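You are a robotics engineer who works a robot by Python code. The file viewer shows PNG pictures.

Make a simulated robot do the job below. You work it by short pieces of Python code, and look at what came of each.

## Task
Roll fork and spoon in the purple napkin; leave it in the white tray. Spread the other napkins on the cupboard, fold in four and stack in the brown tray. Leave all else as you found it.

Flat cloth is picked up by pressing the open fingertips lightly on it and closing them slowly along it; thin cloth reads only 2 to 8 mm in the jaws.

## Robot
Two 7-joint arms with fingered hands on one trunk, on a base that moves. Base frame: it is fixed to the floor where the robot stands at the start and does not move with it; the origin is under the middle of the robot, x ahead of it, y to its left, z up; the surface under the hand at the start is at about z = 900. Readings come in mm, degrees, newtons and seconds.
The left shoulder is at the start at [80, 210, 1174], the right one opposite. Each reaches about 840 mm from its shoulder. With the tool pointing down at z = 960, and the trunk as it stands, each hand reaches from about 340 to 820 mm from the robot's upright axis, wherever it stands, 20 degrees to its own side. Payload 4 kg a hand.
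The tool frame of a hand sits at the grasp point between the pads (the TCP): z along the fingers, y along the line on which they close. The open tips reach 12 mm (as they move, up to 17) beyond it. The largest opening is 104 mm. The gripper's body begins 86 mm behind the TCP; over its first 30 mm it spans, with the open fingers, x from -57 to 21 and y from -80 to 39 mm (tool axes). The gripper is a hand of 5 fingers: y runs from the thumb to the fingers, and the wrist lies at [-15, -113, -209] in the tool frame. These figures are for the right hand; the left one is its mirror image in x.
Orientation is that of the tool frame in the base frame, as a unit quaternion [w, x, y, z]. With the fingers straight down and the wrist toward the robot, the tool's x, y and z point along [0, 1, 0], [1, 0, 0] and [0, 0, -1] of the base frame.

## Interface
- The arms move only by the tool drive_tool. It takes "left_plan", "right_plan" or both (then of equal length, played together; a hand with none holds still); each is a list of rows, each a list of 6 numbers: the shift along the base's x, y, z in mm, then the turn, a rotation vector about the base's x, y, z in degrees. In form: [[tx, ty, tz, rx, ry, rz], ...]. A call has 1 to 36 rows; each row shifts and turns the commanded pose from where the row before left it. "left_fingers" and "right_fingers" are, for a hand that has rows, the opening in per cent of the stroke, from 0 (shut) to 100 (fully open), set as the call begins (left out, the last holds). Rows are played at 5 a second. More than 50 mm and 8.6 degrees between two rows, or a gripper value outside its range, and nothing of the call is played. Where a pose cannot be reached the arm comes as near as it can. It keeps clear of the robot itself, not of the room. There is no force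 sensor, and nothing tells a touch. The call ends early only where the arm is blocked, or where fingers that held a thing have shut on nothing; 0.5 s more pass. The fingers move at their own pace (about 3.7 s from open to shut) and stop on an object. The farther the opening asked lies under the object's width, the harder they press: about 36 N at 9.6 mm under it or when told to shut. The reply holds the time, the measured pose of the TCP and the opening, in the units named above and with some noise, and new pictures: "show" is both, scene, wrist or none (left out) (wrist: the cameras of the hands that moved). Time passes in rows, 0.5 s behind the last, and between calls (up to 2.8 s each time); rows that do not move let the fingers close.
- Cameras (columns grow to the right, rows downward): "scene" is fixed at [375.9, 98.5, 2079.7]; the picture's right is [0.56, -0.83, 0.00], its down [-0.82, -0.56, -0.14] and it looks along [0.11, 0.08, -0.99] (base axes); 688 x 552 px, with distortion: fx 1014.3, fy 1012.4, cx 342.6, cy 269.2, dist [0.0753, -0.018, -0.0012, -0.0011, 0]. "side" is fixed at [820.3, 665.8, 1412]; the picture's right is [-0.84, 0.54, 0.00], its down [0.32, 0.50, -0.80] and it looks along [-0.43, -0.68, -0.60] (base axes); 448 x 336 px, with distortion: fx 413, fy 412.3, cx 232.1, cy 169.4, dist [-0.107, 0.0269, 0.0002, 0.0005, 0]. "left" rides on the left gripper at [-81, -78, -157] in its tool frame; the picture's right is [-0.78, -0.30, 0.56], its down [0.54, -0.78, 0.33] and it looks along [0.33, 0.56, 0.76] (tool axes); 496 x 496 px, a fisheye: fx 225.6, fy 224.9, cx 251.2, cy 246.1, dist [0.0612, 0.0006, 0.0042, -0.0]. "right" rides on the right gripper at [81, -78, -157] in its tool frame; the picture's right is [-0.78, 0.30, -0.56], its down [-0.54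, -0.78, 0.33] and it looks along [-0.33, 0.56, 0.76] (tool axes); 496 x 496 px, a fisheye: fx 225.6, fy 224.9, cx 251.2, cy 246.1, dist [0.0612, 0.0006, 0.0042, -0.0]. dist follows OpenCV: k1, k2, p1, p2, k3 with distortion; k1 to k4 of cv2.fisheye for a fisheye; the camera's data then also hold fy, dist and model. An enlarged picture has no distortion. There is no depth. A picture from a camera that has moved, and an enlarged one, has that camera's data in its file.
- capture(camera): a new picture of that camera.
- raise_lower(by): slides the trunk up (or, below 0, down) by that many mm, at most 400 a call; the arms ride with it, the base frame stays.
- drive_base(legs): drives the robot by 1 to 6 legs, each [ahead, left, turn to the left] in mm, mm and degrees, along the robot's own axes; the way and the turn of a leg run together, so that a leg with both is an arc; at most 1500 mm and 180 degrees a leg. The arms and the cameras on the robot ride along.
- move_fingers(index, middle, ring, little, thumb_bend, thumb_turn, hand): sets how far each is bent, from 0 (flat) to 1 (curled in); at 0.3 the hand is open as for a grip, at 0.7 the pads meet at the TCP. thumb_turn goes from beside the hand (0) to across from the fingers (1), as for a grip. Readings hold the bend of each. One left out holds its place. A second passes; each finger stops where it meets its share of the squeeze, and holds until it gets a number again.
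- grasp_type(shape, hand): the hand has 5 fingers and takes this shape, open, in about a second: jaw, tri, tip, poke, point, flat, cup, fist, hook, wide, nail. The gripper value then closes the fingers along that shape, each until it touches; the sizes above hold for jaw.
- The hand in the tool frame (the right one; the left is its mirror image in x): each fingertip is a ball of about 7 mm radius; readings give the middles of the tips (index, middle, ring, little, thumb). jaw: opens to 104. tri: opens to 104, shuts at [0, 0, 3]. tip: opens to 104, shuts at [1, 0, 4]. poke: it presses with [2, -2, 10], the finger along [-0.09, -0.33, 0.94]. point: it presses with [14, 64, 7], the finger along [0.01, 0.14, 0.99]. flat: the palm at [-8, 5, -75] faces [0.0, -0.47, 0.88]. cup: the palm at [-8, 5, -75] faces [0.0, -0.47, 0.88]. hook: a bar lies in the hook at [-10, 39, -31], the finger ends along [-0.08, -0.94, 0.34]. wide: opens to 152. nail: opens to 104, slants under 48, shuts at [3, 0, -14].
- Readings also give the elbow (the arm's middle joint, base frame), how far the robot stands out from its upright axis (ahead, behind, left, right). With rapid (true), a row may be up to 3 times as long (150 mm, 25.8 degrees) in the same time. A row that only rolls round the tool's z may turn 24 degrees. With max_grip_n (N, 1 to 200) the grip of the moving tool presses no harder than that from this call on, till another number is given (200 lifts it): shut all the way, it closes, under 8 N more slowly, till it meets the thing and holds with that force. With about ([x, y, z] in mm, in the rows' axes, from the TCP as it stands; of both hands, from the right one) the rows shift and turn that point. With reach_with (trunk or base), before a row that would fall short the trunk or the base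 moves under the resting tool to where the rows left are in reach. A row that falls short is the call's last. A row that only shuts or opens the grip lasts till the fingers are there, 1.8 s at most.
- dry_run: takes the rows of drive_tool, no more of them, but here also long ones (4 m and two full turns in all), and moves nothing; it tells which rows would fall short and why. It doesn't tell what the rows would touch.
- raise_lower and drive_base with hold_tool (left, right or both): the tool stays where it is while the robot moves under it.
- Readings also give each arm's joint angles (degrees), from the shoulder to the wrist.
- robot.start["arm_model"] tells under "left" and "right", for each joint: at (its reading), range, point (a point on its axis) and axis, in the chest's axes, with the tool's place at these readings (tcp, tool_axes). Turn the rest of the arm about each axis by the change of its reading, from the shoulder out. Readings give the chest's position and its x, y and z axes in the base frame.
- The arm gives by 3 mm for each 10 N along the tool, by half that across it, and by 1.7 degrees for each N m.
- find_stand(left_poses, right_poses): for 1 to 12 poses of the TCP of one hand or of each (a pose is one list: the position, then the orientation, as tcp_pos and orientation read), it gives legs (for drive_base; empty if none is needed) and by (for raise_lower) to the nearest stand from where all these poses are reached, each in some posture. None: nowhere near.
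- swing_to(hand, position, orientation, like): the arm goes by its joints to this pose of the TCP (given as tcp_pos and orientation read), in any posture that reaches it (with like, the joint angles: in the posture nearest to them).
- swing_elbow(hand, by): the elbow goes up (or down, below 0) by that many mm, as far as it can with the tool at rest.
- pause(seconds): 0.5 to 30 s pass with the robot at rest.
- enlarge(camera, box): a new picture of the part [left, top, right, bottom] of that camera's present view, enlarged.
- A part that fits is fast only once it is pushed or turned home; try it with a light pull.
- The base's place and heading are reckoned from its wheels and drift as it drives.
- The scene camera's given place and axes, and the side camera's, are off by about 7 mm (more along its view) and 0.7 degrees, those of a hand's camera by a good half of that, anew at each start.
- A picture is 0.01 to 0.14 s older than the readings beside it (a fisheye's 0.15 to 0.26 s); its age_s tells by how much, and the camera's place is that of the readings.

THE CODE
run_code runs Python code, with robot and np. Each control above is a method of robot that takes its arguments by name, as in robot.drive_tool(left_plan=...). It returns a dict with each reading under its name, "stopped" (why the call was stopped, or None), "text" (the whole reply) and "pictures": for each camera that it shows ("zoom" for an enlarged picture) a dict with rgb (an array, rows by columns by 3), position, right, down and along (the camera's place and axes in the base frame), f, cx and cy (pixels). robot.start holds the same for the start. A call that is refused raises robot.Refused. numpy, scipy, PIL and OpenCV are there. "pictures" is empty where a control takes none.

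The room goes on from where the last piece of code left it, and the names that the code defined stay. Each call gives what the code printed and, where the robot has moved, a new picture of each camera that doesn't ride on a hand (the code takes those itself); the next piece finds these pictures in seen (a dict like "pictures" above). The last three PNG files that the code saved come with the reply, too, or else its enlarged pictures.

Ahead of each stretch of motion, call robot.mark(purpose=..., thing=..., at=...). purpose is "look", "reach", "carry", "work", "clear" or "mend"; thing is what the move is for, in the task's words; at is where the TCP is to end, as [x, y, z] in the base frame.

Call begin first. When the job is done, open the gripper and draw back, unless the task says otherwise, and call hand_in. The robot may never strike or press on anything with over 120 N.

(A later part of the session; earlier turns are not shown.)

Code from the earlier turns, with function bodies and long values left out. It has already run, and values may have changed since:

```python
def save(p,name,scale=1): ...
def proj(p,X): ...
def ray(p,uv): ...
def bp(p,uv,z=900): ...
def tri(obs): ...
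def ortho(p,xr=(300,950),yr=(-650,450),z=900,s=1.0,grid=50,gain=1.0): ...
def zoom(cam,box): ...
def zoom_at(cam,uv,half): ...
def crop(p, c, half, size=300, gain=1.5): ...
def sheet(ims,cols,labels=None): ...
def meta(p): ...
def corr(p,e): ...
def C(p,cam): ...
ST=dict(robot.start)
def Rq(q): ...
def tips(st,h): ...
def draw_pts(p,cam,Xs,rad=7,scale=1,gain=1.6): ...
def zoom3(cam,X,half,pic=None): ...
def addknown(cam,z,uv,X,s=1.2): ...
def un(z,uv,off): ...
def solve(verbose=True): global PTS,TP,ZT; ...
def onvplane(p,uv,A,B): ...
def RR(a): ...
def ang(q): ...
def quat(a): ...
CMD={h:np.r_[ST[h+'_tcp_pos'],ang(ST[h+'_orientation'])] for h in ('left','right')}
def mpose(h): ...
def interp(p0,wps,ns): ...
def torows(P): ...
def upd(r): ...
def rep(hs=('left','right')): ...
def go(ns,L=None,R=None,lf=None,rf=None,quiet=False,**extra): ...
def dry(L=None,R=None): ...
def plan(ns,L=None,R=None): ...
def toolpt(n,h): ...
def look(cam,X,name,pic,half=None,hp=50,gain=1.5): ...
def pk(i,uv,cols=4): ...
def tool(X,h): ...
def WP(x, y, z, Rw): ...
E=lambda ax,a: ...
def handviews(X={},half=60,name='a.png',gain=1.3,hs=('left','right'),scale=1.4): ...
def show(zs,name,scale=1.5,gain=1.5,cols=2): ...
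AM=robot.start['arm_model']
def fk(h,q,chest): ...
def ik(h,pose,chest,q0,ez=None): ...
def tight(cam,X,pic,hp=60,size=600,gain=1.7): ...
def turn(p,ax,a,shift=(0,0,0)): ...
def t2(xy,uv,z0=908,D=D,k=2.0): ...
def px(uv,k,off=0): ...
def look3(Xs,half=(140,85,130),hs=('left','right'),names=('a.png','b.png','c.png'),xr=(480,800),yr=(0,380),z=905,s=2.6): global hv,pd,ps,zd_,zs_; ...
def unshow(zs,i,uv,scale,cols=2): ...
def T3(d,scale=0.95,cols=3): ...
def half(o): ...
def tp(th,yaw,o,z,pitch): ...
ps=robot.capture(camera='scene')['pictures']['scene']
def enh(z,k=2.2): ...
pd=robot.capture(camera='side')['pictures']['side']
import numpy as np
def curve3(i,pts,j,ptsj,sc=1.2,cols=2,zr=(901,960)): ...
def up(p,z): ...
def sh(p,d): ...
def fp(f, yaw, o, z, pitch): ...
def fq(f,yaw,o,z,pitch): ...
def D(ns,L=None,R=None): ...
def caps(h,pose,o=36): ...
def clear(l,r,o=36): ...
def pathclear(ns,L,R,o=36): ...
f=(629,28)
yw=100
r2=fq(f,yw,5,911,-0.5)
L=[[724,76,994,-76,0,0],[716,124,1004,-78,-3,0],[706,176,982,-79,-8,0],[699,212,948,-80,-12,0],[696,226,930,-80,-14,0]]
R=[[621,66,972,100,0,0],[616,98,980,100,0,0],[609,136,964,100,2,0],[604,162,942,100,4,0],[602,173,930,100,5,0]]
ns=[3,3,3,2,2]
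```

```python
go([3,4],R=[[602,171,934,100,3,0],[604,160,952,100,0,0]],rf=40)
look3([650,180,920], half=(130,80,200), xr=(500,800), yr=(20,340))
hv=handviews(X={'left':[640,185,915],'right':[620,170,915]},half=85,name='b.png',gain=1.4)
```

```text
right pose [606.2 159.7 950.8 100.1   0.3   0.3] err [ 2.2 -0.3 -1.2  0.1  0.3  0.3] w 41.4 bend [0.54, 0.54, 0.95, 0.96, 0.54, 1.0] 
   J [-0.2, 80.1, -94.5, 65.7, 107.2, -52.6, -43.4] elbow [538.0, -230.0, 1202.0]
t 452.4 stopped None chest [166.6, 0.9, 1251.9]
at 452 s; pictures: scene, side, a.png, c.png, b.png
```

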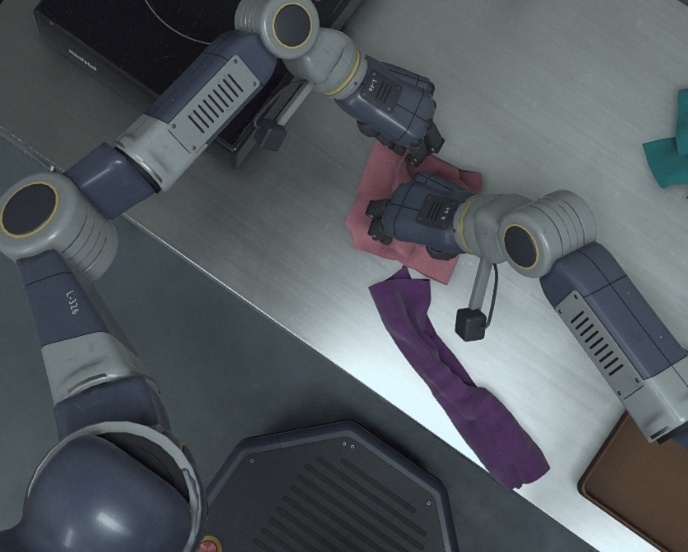

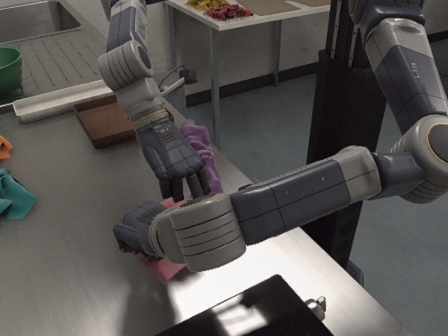

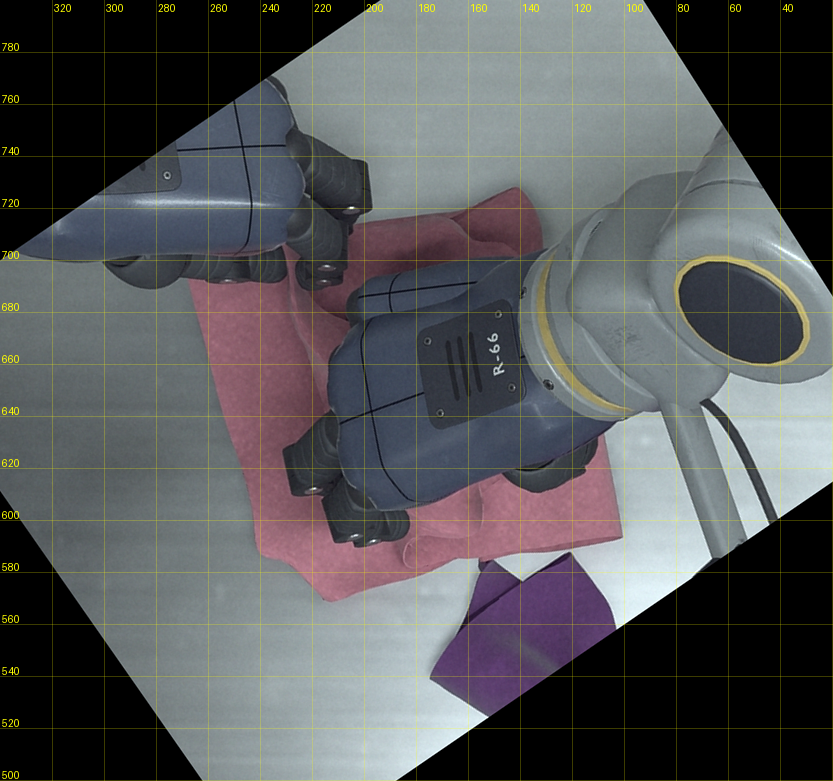

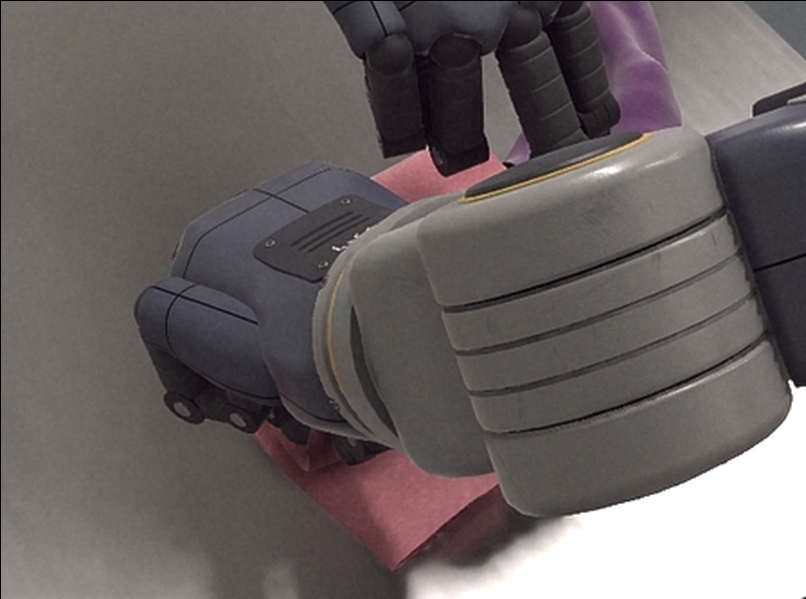

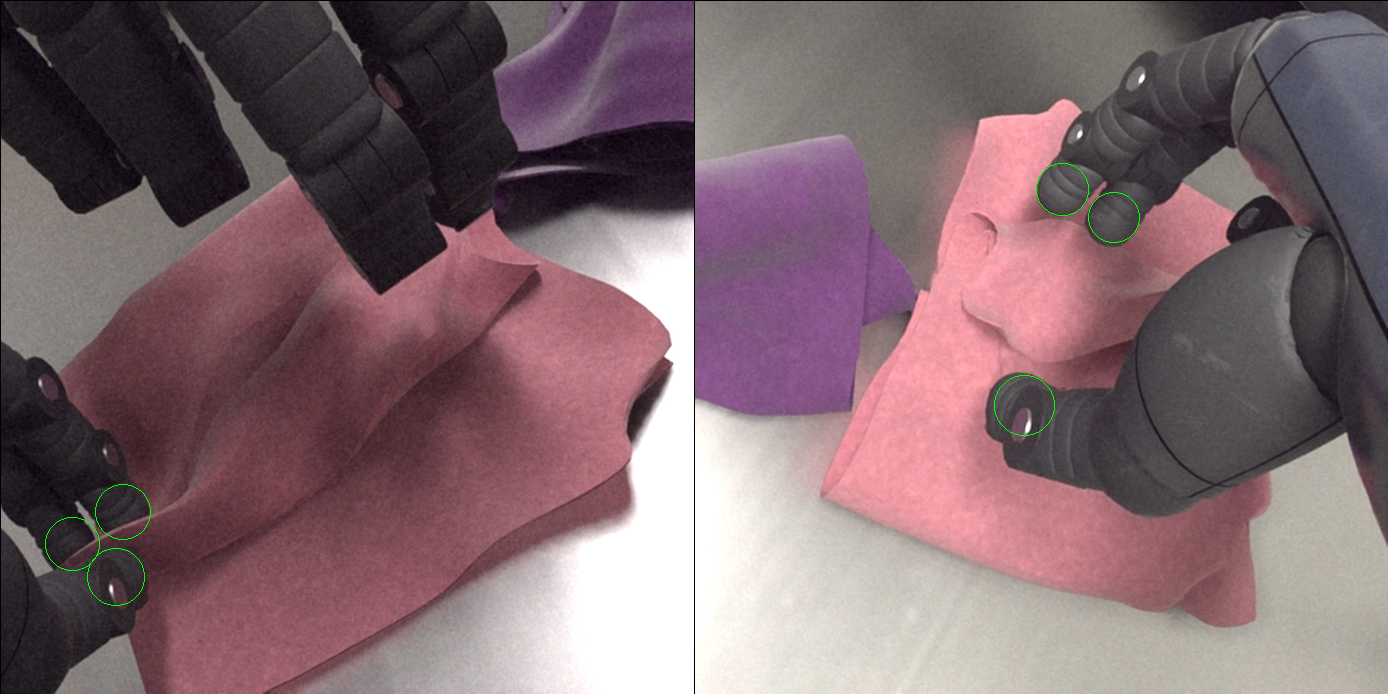

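```python
robot.mark(purpose='reach',thing='rolled purple napkin',at=[490,20,990])
go([5,7],R=[[580,110,985,70,0,0],[500,10,990,10,0,0]],rf=58)
look3([650,180,920], half=(130,80,200), xr=(500,800), yr=(20,340))
pl,pr=hv['left_full'],hv['right_full']
XK=[640,180,915]
zs=[zoom3('left',XK,85,pl),zoom3('right',XK,45,pr),zoom3('scene',XK,85,ps),zoom3('side',XK,50,pd)]
cs=[C(z,c) for z,c in zip(zs,['left','right','scene','side'])]
show([enh(z,1.8) for z in zs],'b.png',1.2,1.3,2)
```

```text
right pose [502.7   8.8 988.8  10.    0.2  -0.1] err [ 2.7 -1.2 -1.2 -0.   0.2 -0.1] w 58.5 bend [0.47, 0.47, 0.95, 0.96, 0.48, 1.0] 
   J [9.5, 93.2, -106.3, 124.7, 47.8, -86.9, 111.3] elbow [534.0, -280.0, 1275.0]
t 455.7 stopped None chest [166.2, 0.6, 1253.0]
at 456 s; pictures: scene, side, a.png, c.png, b.png
```

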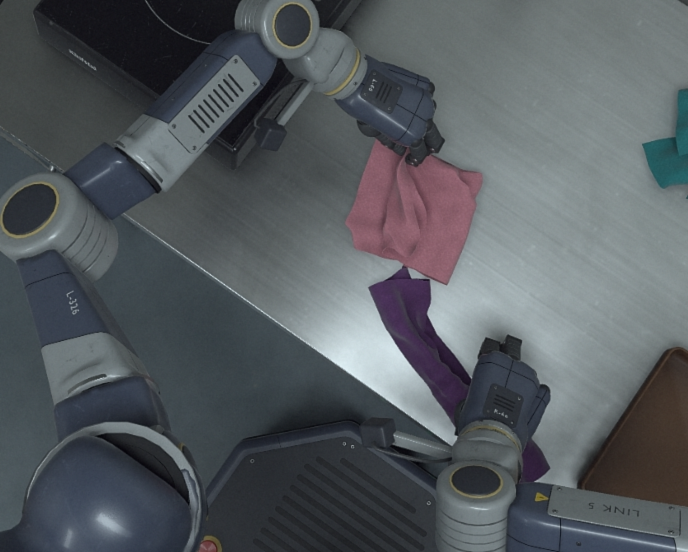

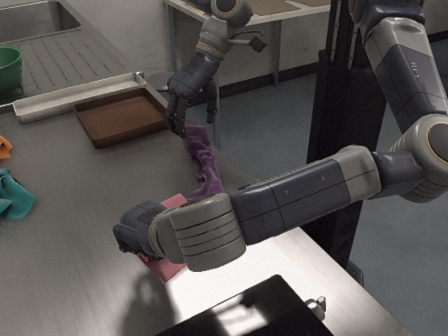

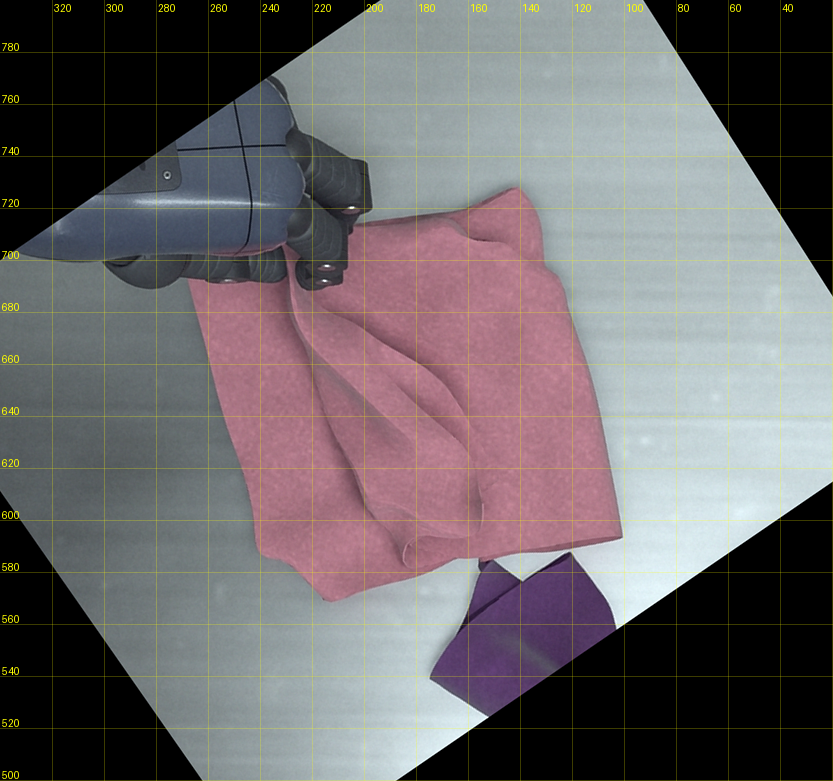

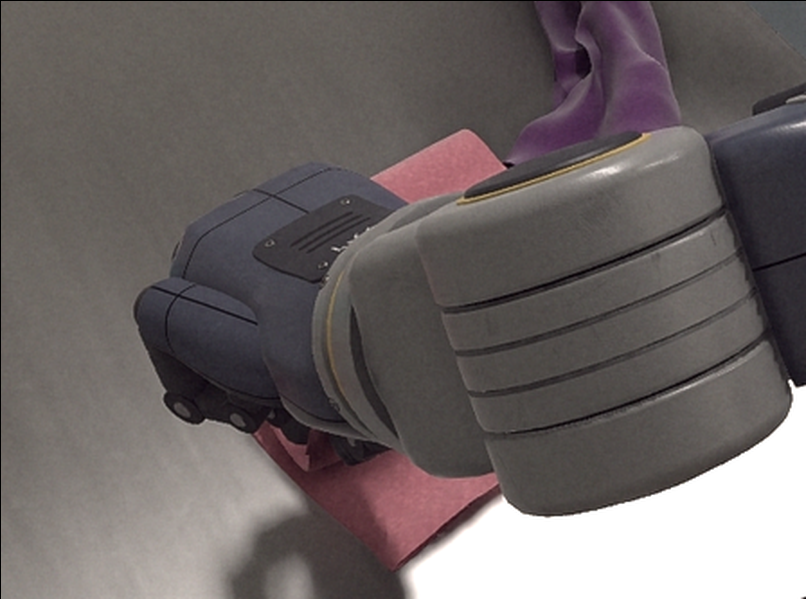

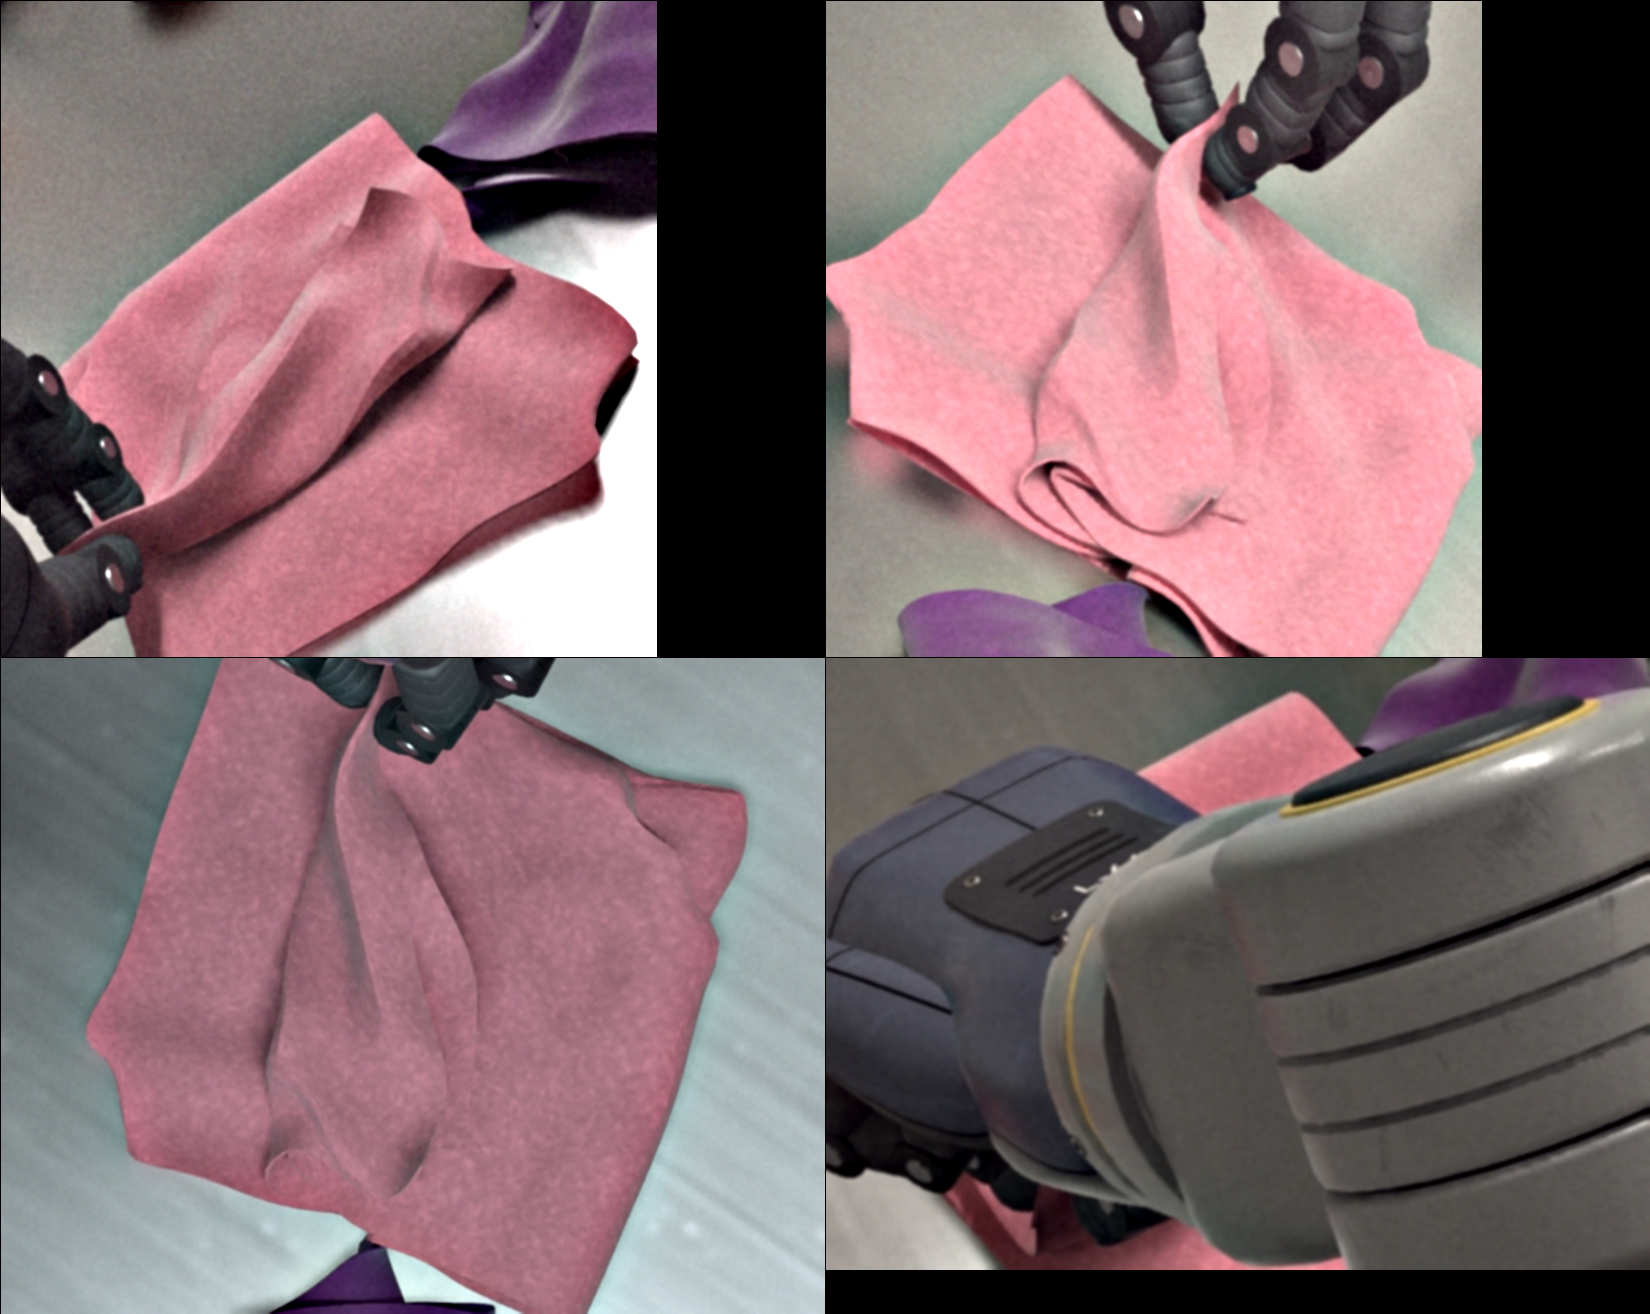

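```python
k=dict(scale=1.2,cols=2)
print(T3({0:(372,188),1:(1218,498)},**k), T3({0:(512,270),1:(1020,480),2:(268,1178)},**k))
curve3(2,[(415,850),(450,915),(472,975),(477,1030)],1,[(1210,225),(1245,290),(1265,350),(1272,400),(1262,450)])
print('Ka',T3({0:(638,360),1:(850,422)},**k),'foldfar',T3({1:(1068,76),3:(1398,1190)} if False else {0:(378,114),3:(1297,691)},**k))
print(tips(ST,'left')[[0,1,4]])
```

```text
(array([603.6, 150.7, 927.2]), [0.7, 0.7]) (array([583.3, 183.2, 908.6]), [0.3, 0.7, 0.8])
(415, 850) [665.9 197.7 926.2] 0.2
(450, 915) [657.3 181.9 926.5] 0.2
(472, 975) [648.3 169.4 925.2] 0.0
(477, 1030) [637.  160.8 928.8] 0.2
Ka (array([571.5, 214.6, 899.3]), [0.1, 0.1]) foldfar (array([592.5, 107.9, 917.8]), [0.6, 0.6])
[[691.2 216.3 927.2]
 [707.1 219.8 927.9]
 [695.5 232.3 925.3]]
at 456 s; pictures: none, as the robot has not moved
```

```python
robot.mark(purpose='work',thing='pink napkin: brush the folded edge flat',at=[600,240,950])
L=[fp((698,219),-80,10,926,-8),fp((684,228),-78,22,922,3),fp((645,220),-75,25,921.5,4),fp((605,211),-72,25,921,4),fp((588,222),-70,25,922,4),fp((590,226),-70,25,965,2)]
D([2,3,3,3,2,3],L)
go([2,3,3,3,2,3],L=L,lf=25)
look3([650,180,920], half=(130,80,200), xr=(500,800), yr=(20,340))
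pl,pr=hv['left_full'],hv['right_full']
XK=[640,190,915]
zs=[zoom3('left',XK,95,pl),zoom3('right',XK,55,pr)]
cs=[C(z,c) for z,c in zip(zs,['left','right','scene','side'])]
show([enh(z,1.8) for z in zs],'b.png',1.3,1.3,2)
```

```text
['every row is in reach']
left pose [583.9 245.6 969.6 -70.1   1.8   0.1] err [ 0.9  0.5 -0.6 -0.1 -0.2  0.1] w 26.6 bend [0.6, 0.6, 0.95, 0.96, 0.6, 1.0] 
   J [75.8, 72.7, -90.5, 100.7, 98.8, -68.5, -49.9] elbow [295.0, 492.0, 1164.0]
t 459.9 stopped None chest [165.7, 0.7, 1252.7]
at 460 s; pictures: scene, side, a.png, c.png, b.png
```

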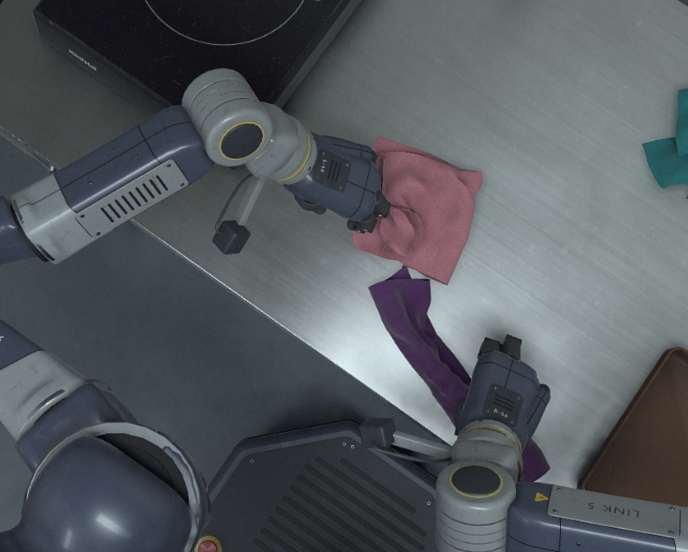

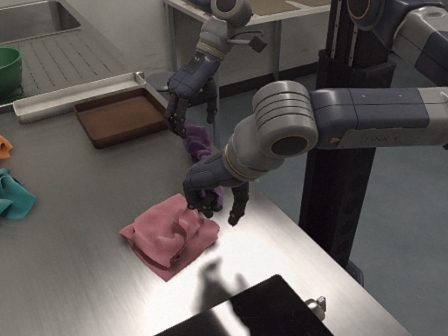

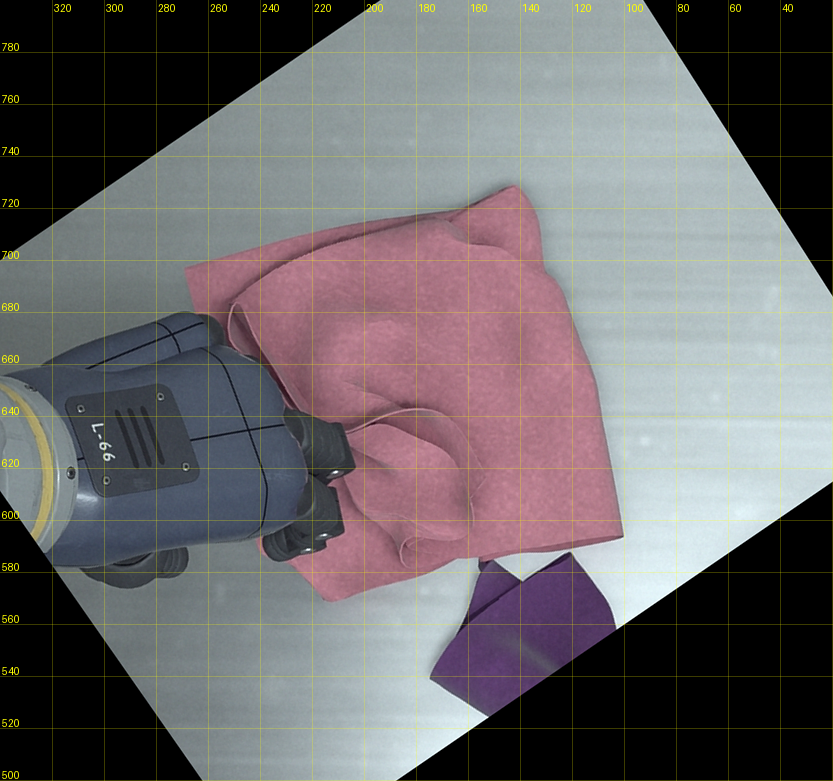

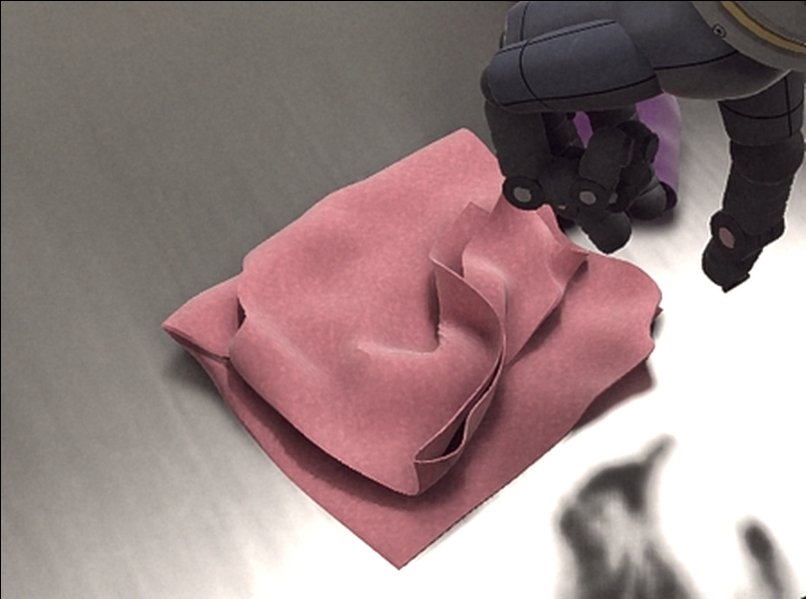

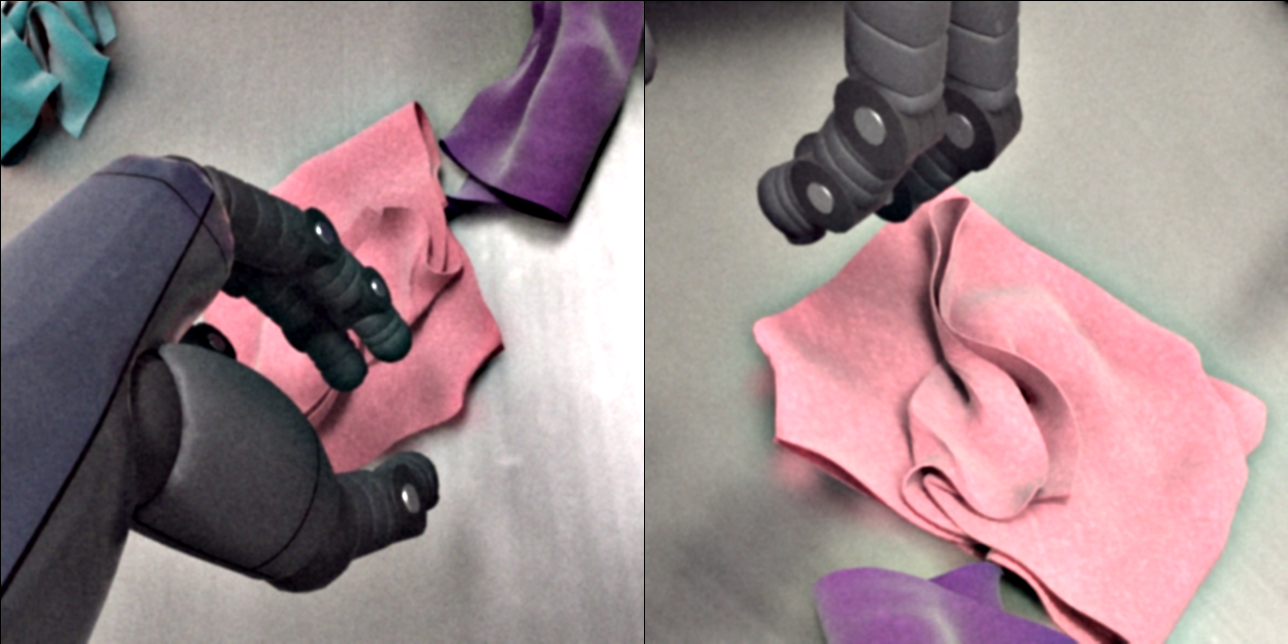

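```python
XK=[620,175,920]
zs=[zoom3('left',XK,45,pl),zoom3('right',XK,32,pr),zoom3('scene',XK,50,ps),zoom3('side',XK,32,pd)]
cs=[C(z,c) for z,c in zip(zs,['left','right','scene','side'])]
show([enh(z,2.2) for z in zs],'b.png',1.2,1.3,2)
```

```text
at 460 s; pictures: b.png
```

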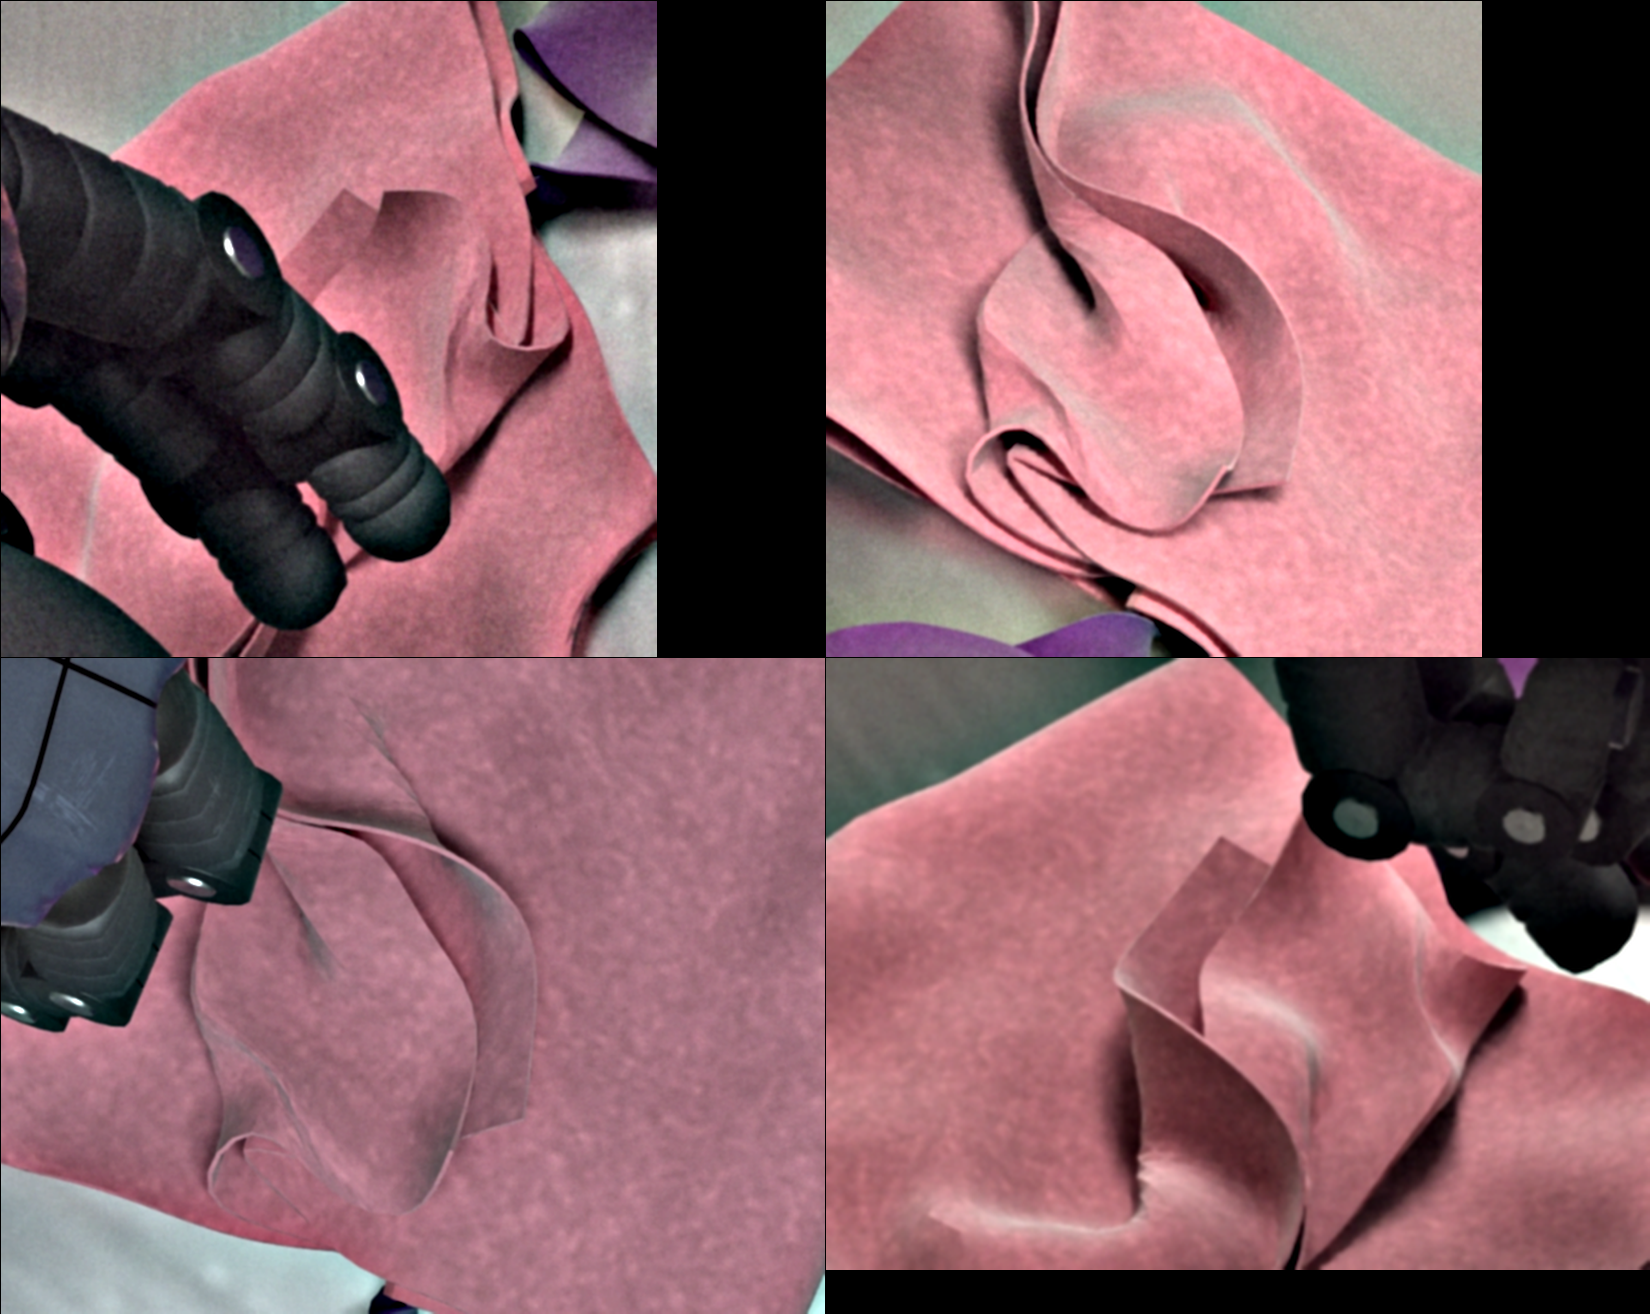

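```python
print('Kd',T3({0:(345,189),1:(1287,486),2:(523,1118),3:(1222,838)},**k))
print('Kb',T3({0:(384,192),1:(1230,467),2:(452,1153)},**k))
e1=[(1287,486),(1298,430),(1301,370),(1275,300),(1225,245),(1150,208),(1085,185),(1045,150)]
curve3(2,[(523,1118),(532,1050),(536,985),(522,920),(480,872),(410,838),(340,823),(285,812)],1,e1)
curve3(3,[(1222,838),(1170,905),(1118,970),(1170,1015),(1240,1068),(1290,1130),(1305,1200)],1,e1)
print('ridge',T3({1:(1170,185),2:(405,780)},**k))
```

```text
Kd (array([612.8, 151.6, 924.1]), [1.0, 1.0, 0.6, 0.8])
Kb (array([602.9, 157. , 928.6]), [0.6, 0.8, 0.9])
(523, 1118) [610.7 151.8 934.8] 0.1
(532, 1050) [620.8 156.4 928. ] 0.3
(536, 985) [629.9 161.4 923. ] 0.1
(522, 920) [636.5 168.2 923. ] 0.3
(480, 872) [638.1 176.7 926.8] 0.1
(410, 838) [636.4 187.5 927.8] 0.3
(340, 823) [633. 197. 926.] 0.1
(285, 812) [630.6 204.5 923. ] 0.3
(1222, 838) [620.9 173.  944. ] 0.3
(1170, 905) [622.3 155.1 918.5] 0.1
(1118, 970) [633.8 162.4 917.8] 0.2
(1170, 1015) [636.  185.3 929. ] 0.7
(1240, 1068) [631.7 197.1 926.8] 0.1
(1290, 1130) [629.8 207.2 922.8] 0.4
(1305, 1200) [632.3 215.7 918.5] 5.0
ridge (array([641.8, 195.5, 926.2]), [3.0, 3.0])
at 460 s; pictures: none, as the robot has not moved
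```

```python
def thp(t,yaw,o,z,pitch):
    Rm=RR([yaw,pitch,0]); off=Rm.apply([0,-half(o),4.3]); return [t[0]-off[0],t[1]-off[1],z-off[2],yaw,pitch,0]
robot.mark(purpose='mend',thing='pink napkin: turned-back corner flap',at=[612,170,929])
t=(608,179)
go([5,4],L=[thp(t,-75,30,958,6),thp(t,-75,30,926,6)],lf=30,quiet=True)
go([6,2],L=[thp(t,-75,2,925,6),thp(t,-75,2,925,6)],lf=0,max_grip_n=8)
go([4],L=[[606,188,952,-75,3,0]])
look3([650,180,920], half=(130,60,200), xr=(500,800), yr=(20,340))
pl,pr=hv['left_full'],hv['right_full']
XK=[620,185,930]
zs=[zoom3('left',XK,75,pl),zoom3('right',XK,45,pr)]
cs=[C(z,c) for z,c in zip(zs,['left','right','scene','side'])]
show([enh(z,1.8) for z in zs],'b.png',1.3,1.3,2)
```

```text
left pose [610.8 170.3 927.6 -74.8   5.8  -0.3] err [ 0.5 -0.1 -0.8  0.2 -0.2 -0.3] w 0.0 bend [0.7, 0.7, 0.95, 0.96, 0.7, 1.0] 
   J [58.7, 70.5, -94.4, 95.3, 90.6, -63.4, -42.1] elbow [374.0, 461.0, 1154.0]
t 464.1 stopped None chest [166.0, 0.4, 1252.6]
left pose [607.  188.4 951.2 -74.8   2.9   0. ] err [ 1.   0.4 -0.8  0.2 -0.1  0. ] w 0.0 bend [0.71, 0.71, 1.0, 1.0, 0.7, 1.0] 
   J [63.6, 72.0, -92.1, 97.1, 95.6, -65.0, -46.2] elbow [353.0, 474.0, 1160.0]
t 465.5 stopped None chest [165.9, 0.5, 1251.9]
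at 465 s; pictures: scene, side, a.png, c.png, b.png
```

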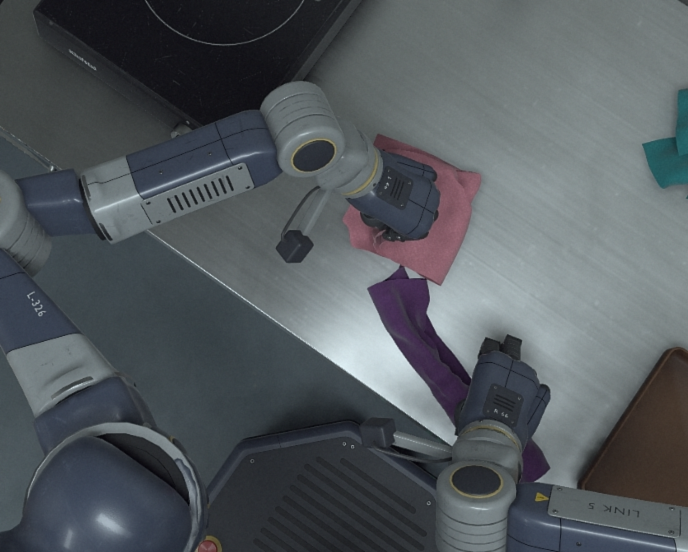

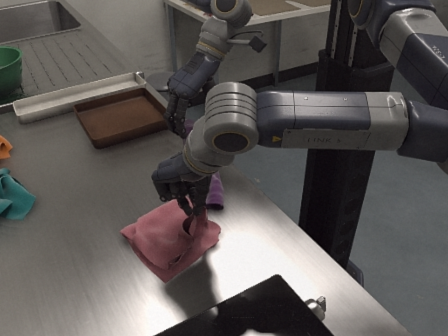

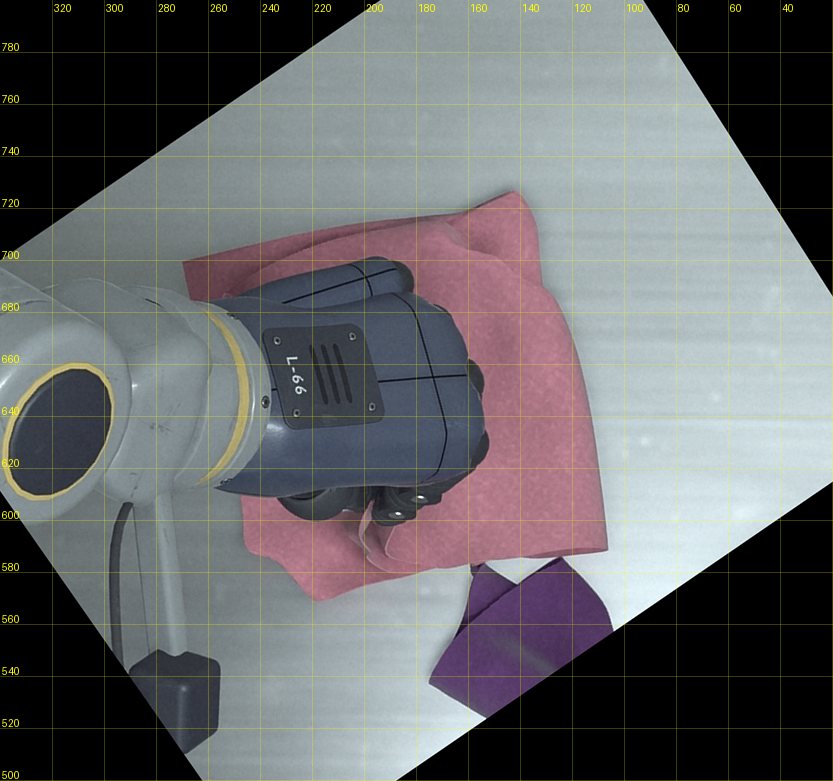

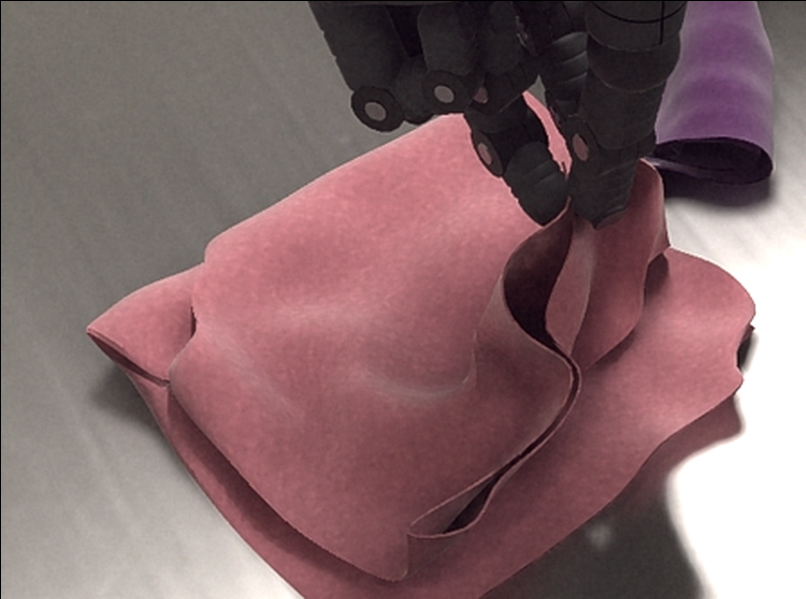

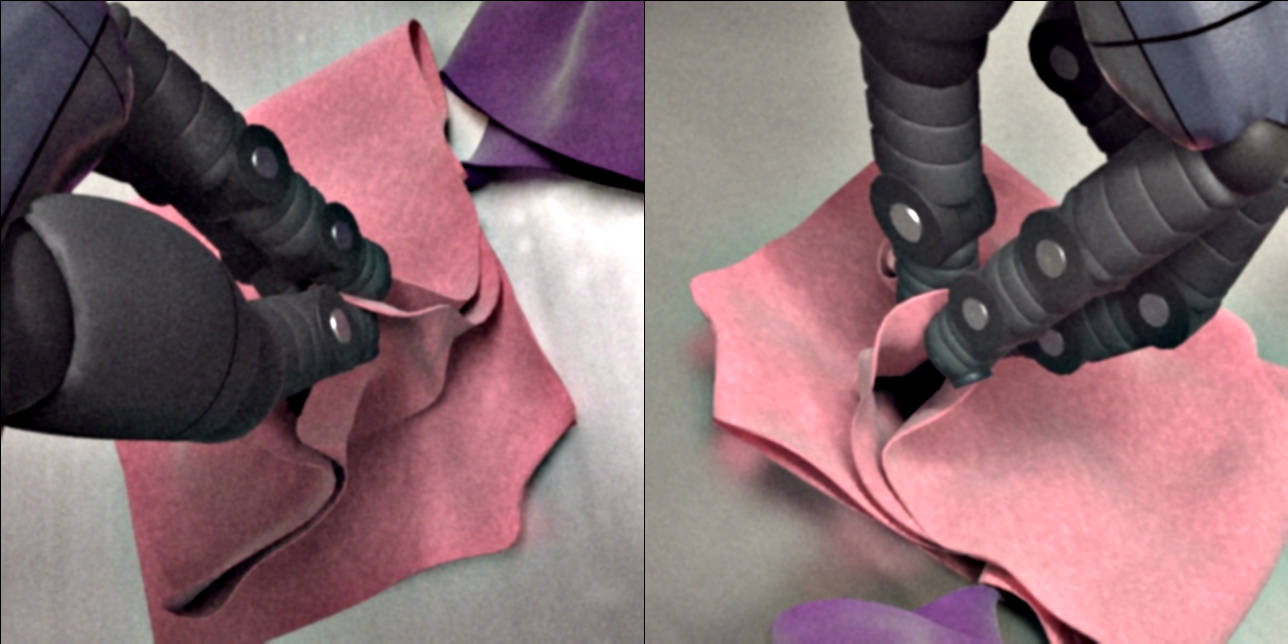

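```python
go([3,2],L=[[598,212,942,-76,-3,0],[593,226,926,-78,-6,0]],quiet=True)
L=[fp((595,220),-78,10,922,-2),fp((592,243),-78,25,919,4),fp((592,250),-78,25,960,2)]
go([2,4,3],L=L,lf=25)
look3([650,180,920], half=(130,60,200), xr=(500,800), yr=(20,340))
pl,pr=hv['left_full'],hv['right_full']
XK=[640,200,915]
zs=[zoom3('left',XK,95,pl),zoom3('right',XK,55,pr)]
show([enh(z,1.8) for z in zs],'b.png',1.3,1.3,2)
```

```text
left pose [588.5 270.4 964.5 -77.9   2.    0.1] err [ 0.7  0.5 -0.7  0.1 -0.   0.1] w 28.1 bend [0.6, 0.6, 0.95, 0.96, 0.59, 1.0] 
   J [74.7, 73.0, -89.5, 93.7, 103.8, -74.1, -63.2] elbow [300.0, 491.0, 1165.0]
t 469.3 stopped None chest [165.7, 0.7, 1252.5]
at 469 s; pictures: scene, side, a.png, c.png, b.png
```

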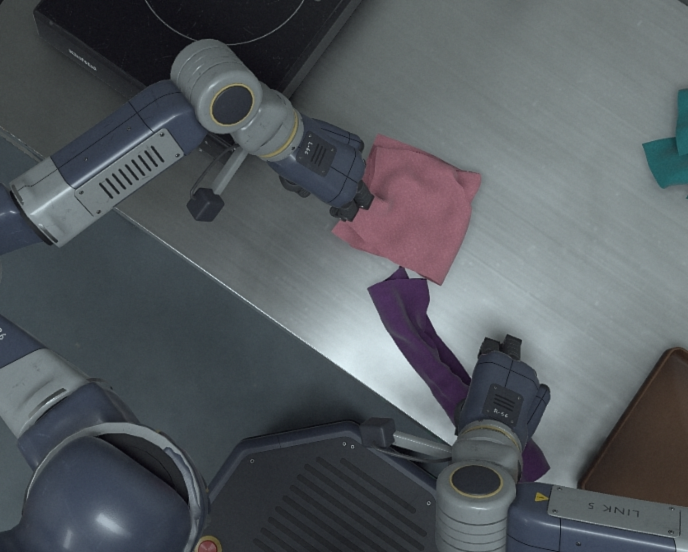

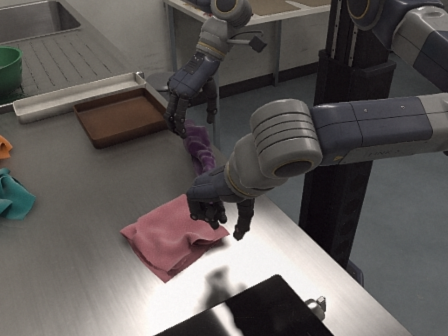

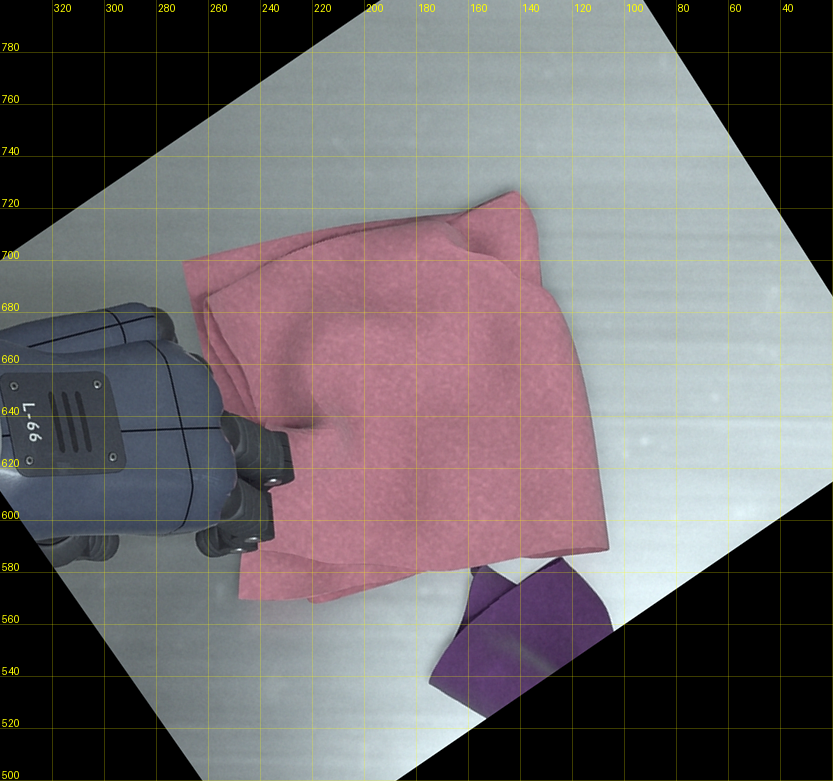

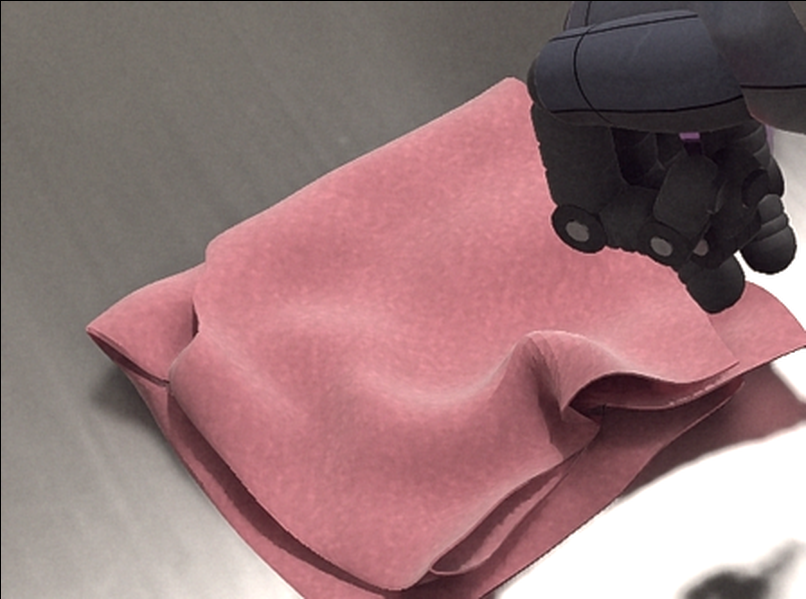

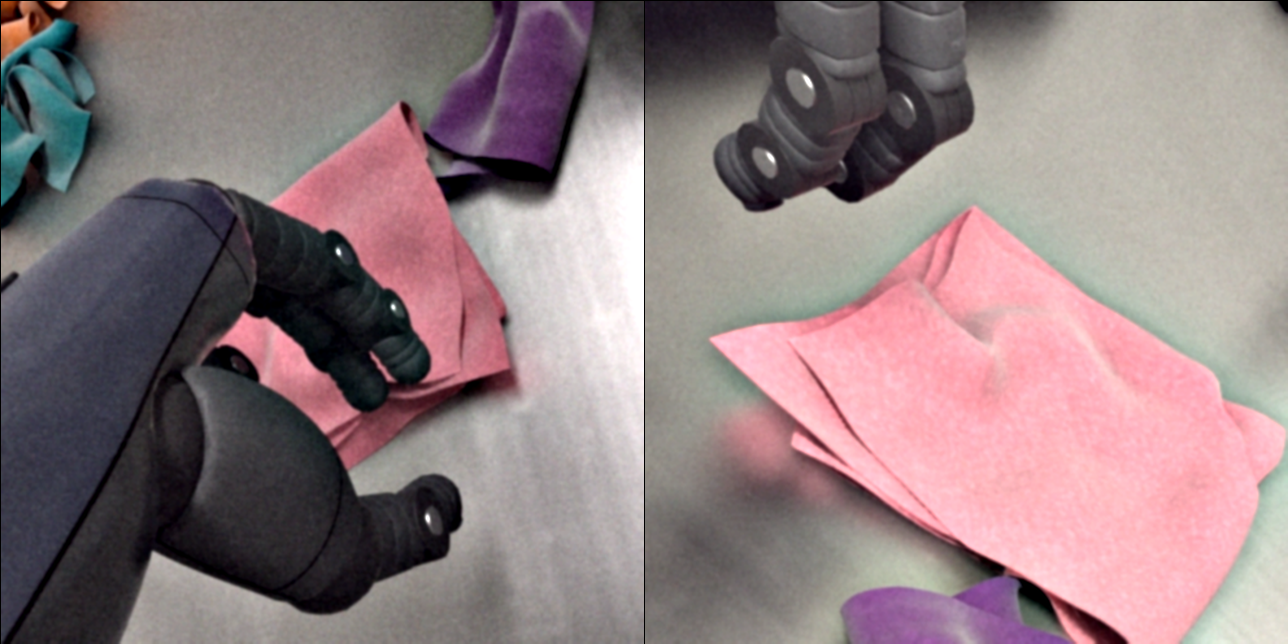

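```python
pl=robot.capture(camera='left')['pictures']['left']; pr=robot.capture(camera='right')['pictures']['right']
zr_=zoom3('right',[490,30,910],190,pr); zl_=zoom3('left',[490,30,910],70,pl); zd2=zoom3('side',[490,30,910],60,pd)
a=ortho(C(pr,'right'),(420,620),(-140,200),912,3,20,2.0); b=ortho(C(zl_,'left'),(420,620),(-140,200),912,3,20,2.0)
sheet([a,b],1).save('a.png')
show([enh(zd2,1.8),enh(zl_,1.8)],'b.png',1.5,1.6,2)
print(AM['right']['range'])
chest=np.array(ST['chest position'])
for p in ([680,-401,920,90,0,0],[620,-400,990,90,0,0],[680,-401,920,80,0,0]):
    print(ik('right',np.array(p,float),chest,[40,70,-90,70,110,-60,-70]))
for p in ([612,-268,920,6,0,0],[510,-275,1040,6,0,0],[612,-268,920,-10,0,0]):
    print(ik('left',np.array(p,float),chest,[0,70,-90,70,30,-60,60]))
```

```text
[[-107.0, 107.0], [-66.0, 124.0], [-147.0, 147.0], [2.0, 147.0], [-164.0, 164.0], [-115.0, 115.0], [-172.0, 172.0]]
(array([  52.,   76.,  -87.,   36.,  115.,  -91., -108.]), 0.0, array([ 405., -454., 1177.]))
(array([ 68.,  81., -86.,  61., 117., -94., -97.]), 0.0, array([ 335., -493., 1203.]))
(array([ 58.,  75., -87.,  44., 115., -85., -98.]), 0.0, array([ 382., -466., 1173.]))
(array([-42.,  73., -81.,  39.,  35., -82.,  92.]), 0.0, array([ 470.,   32., 1163.]))
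(array([ -44.,   82.,  -77.,   58.,   40., -106.,   99.]), 0.0, array([ 470.,   16., 1209.]))
(array([-34.,  72., -83.,  50.,  35., -75.,  81.]), 0.0, array([ 490.,   66., 1157.]))
at 469 s; pictures: a.png, b.png
```

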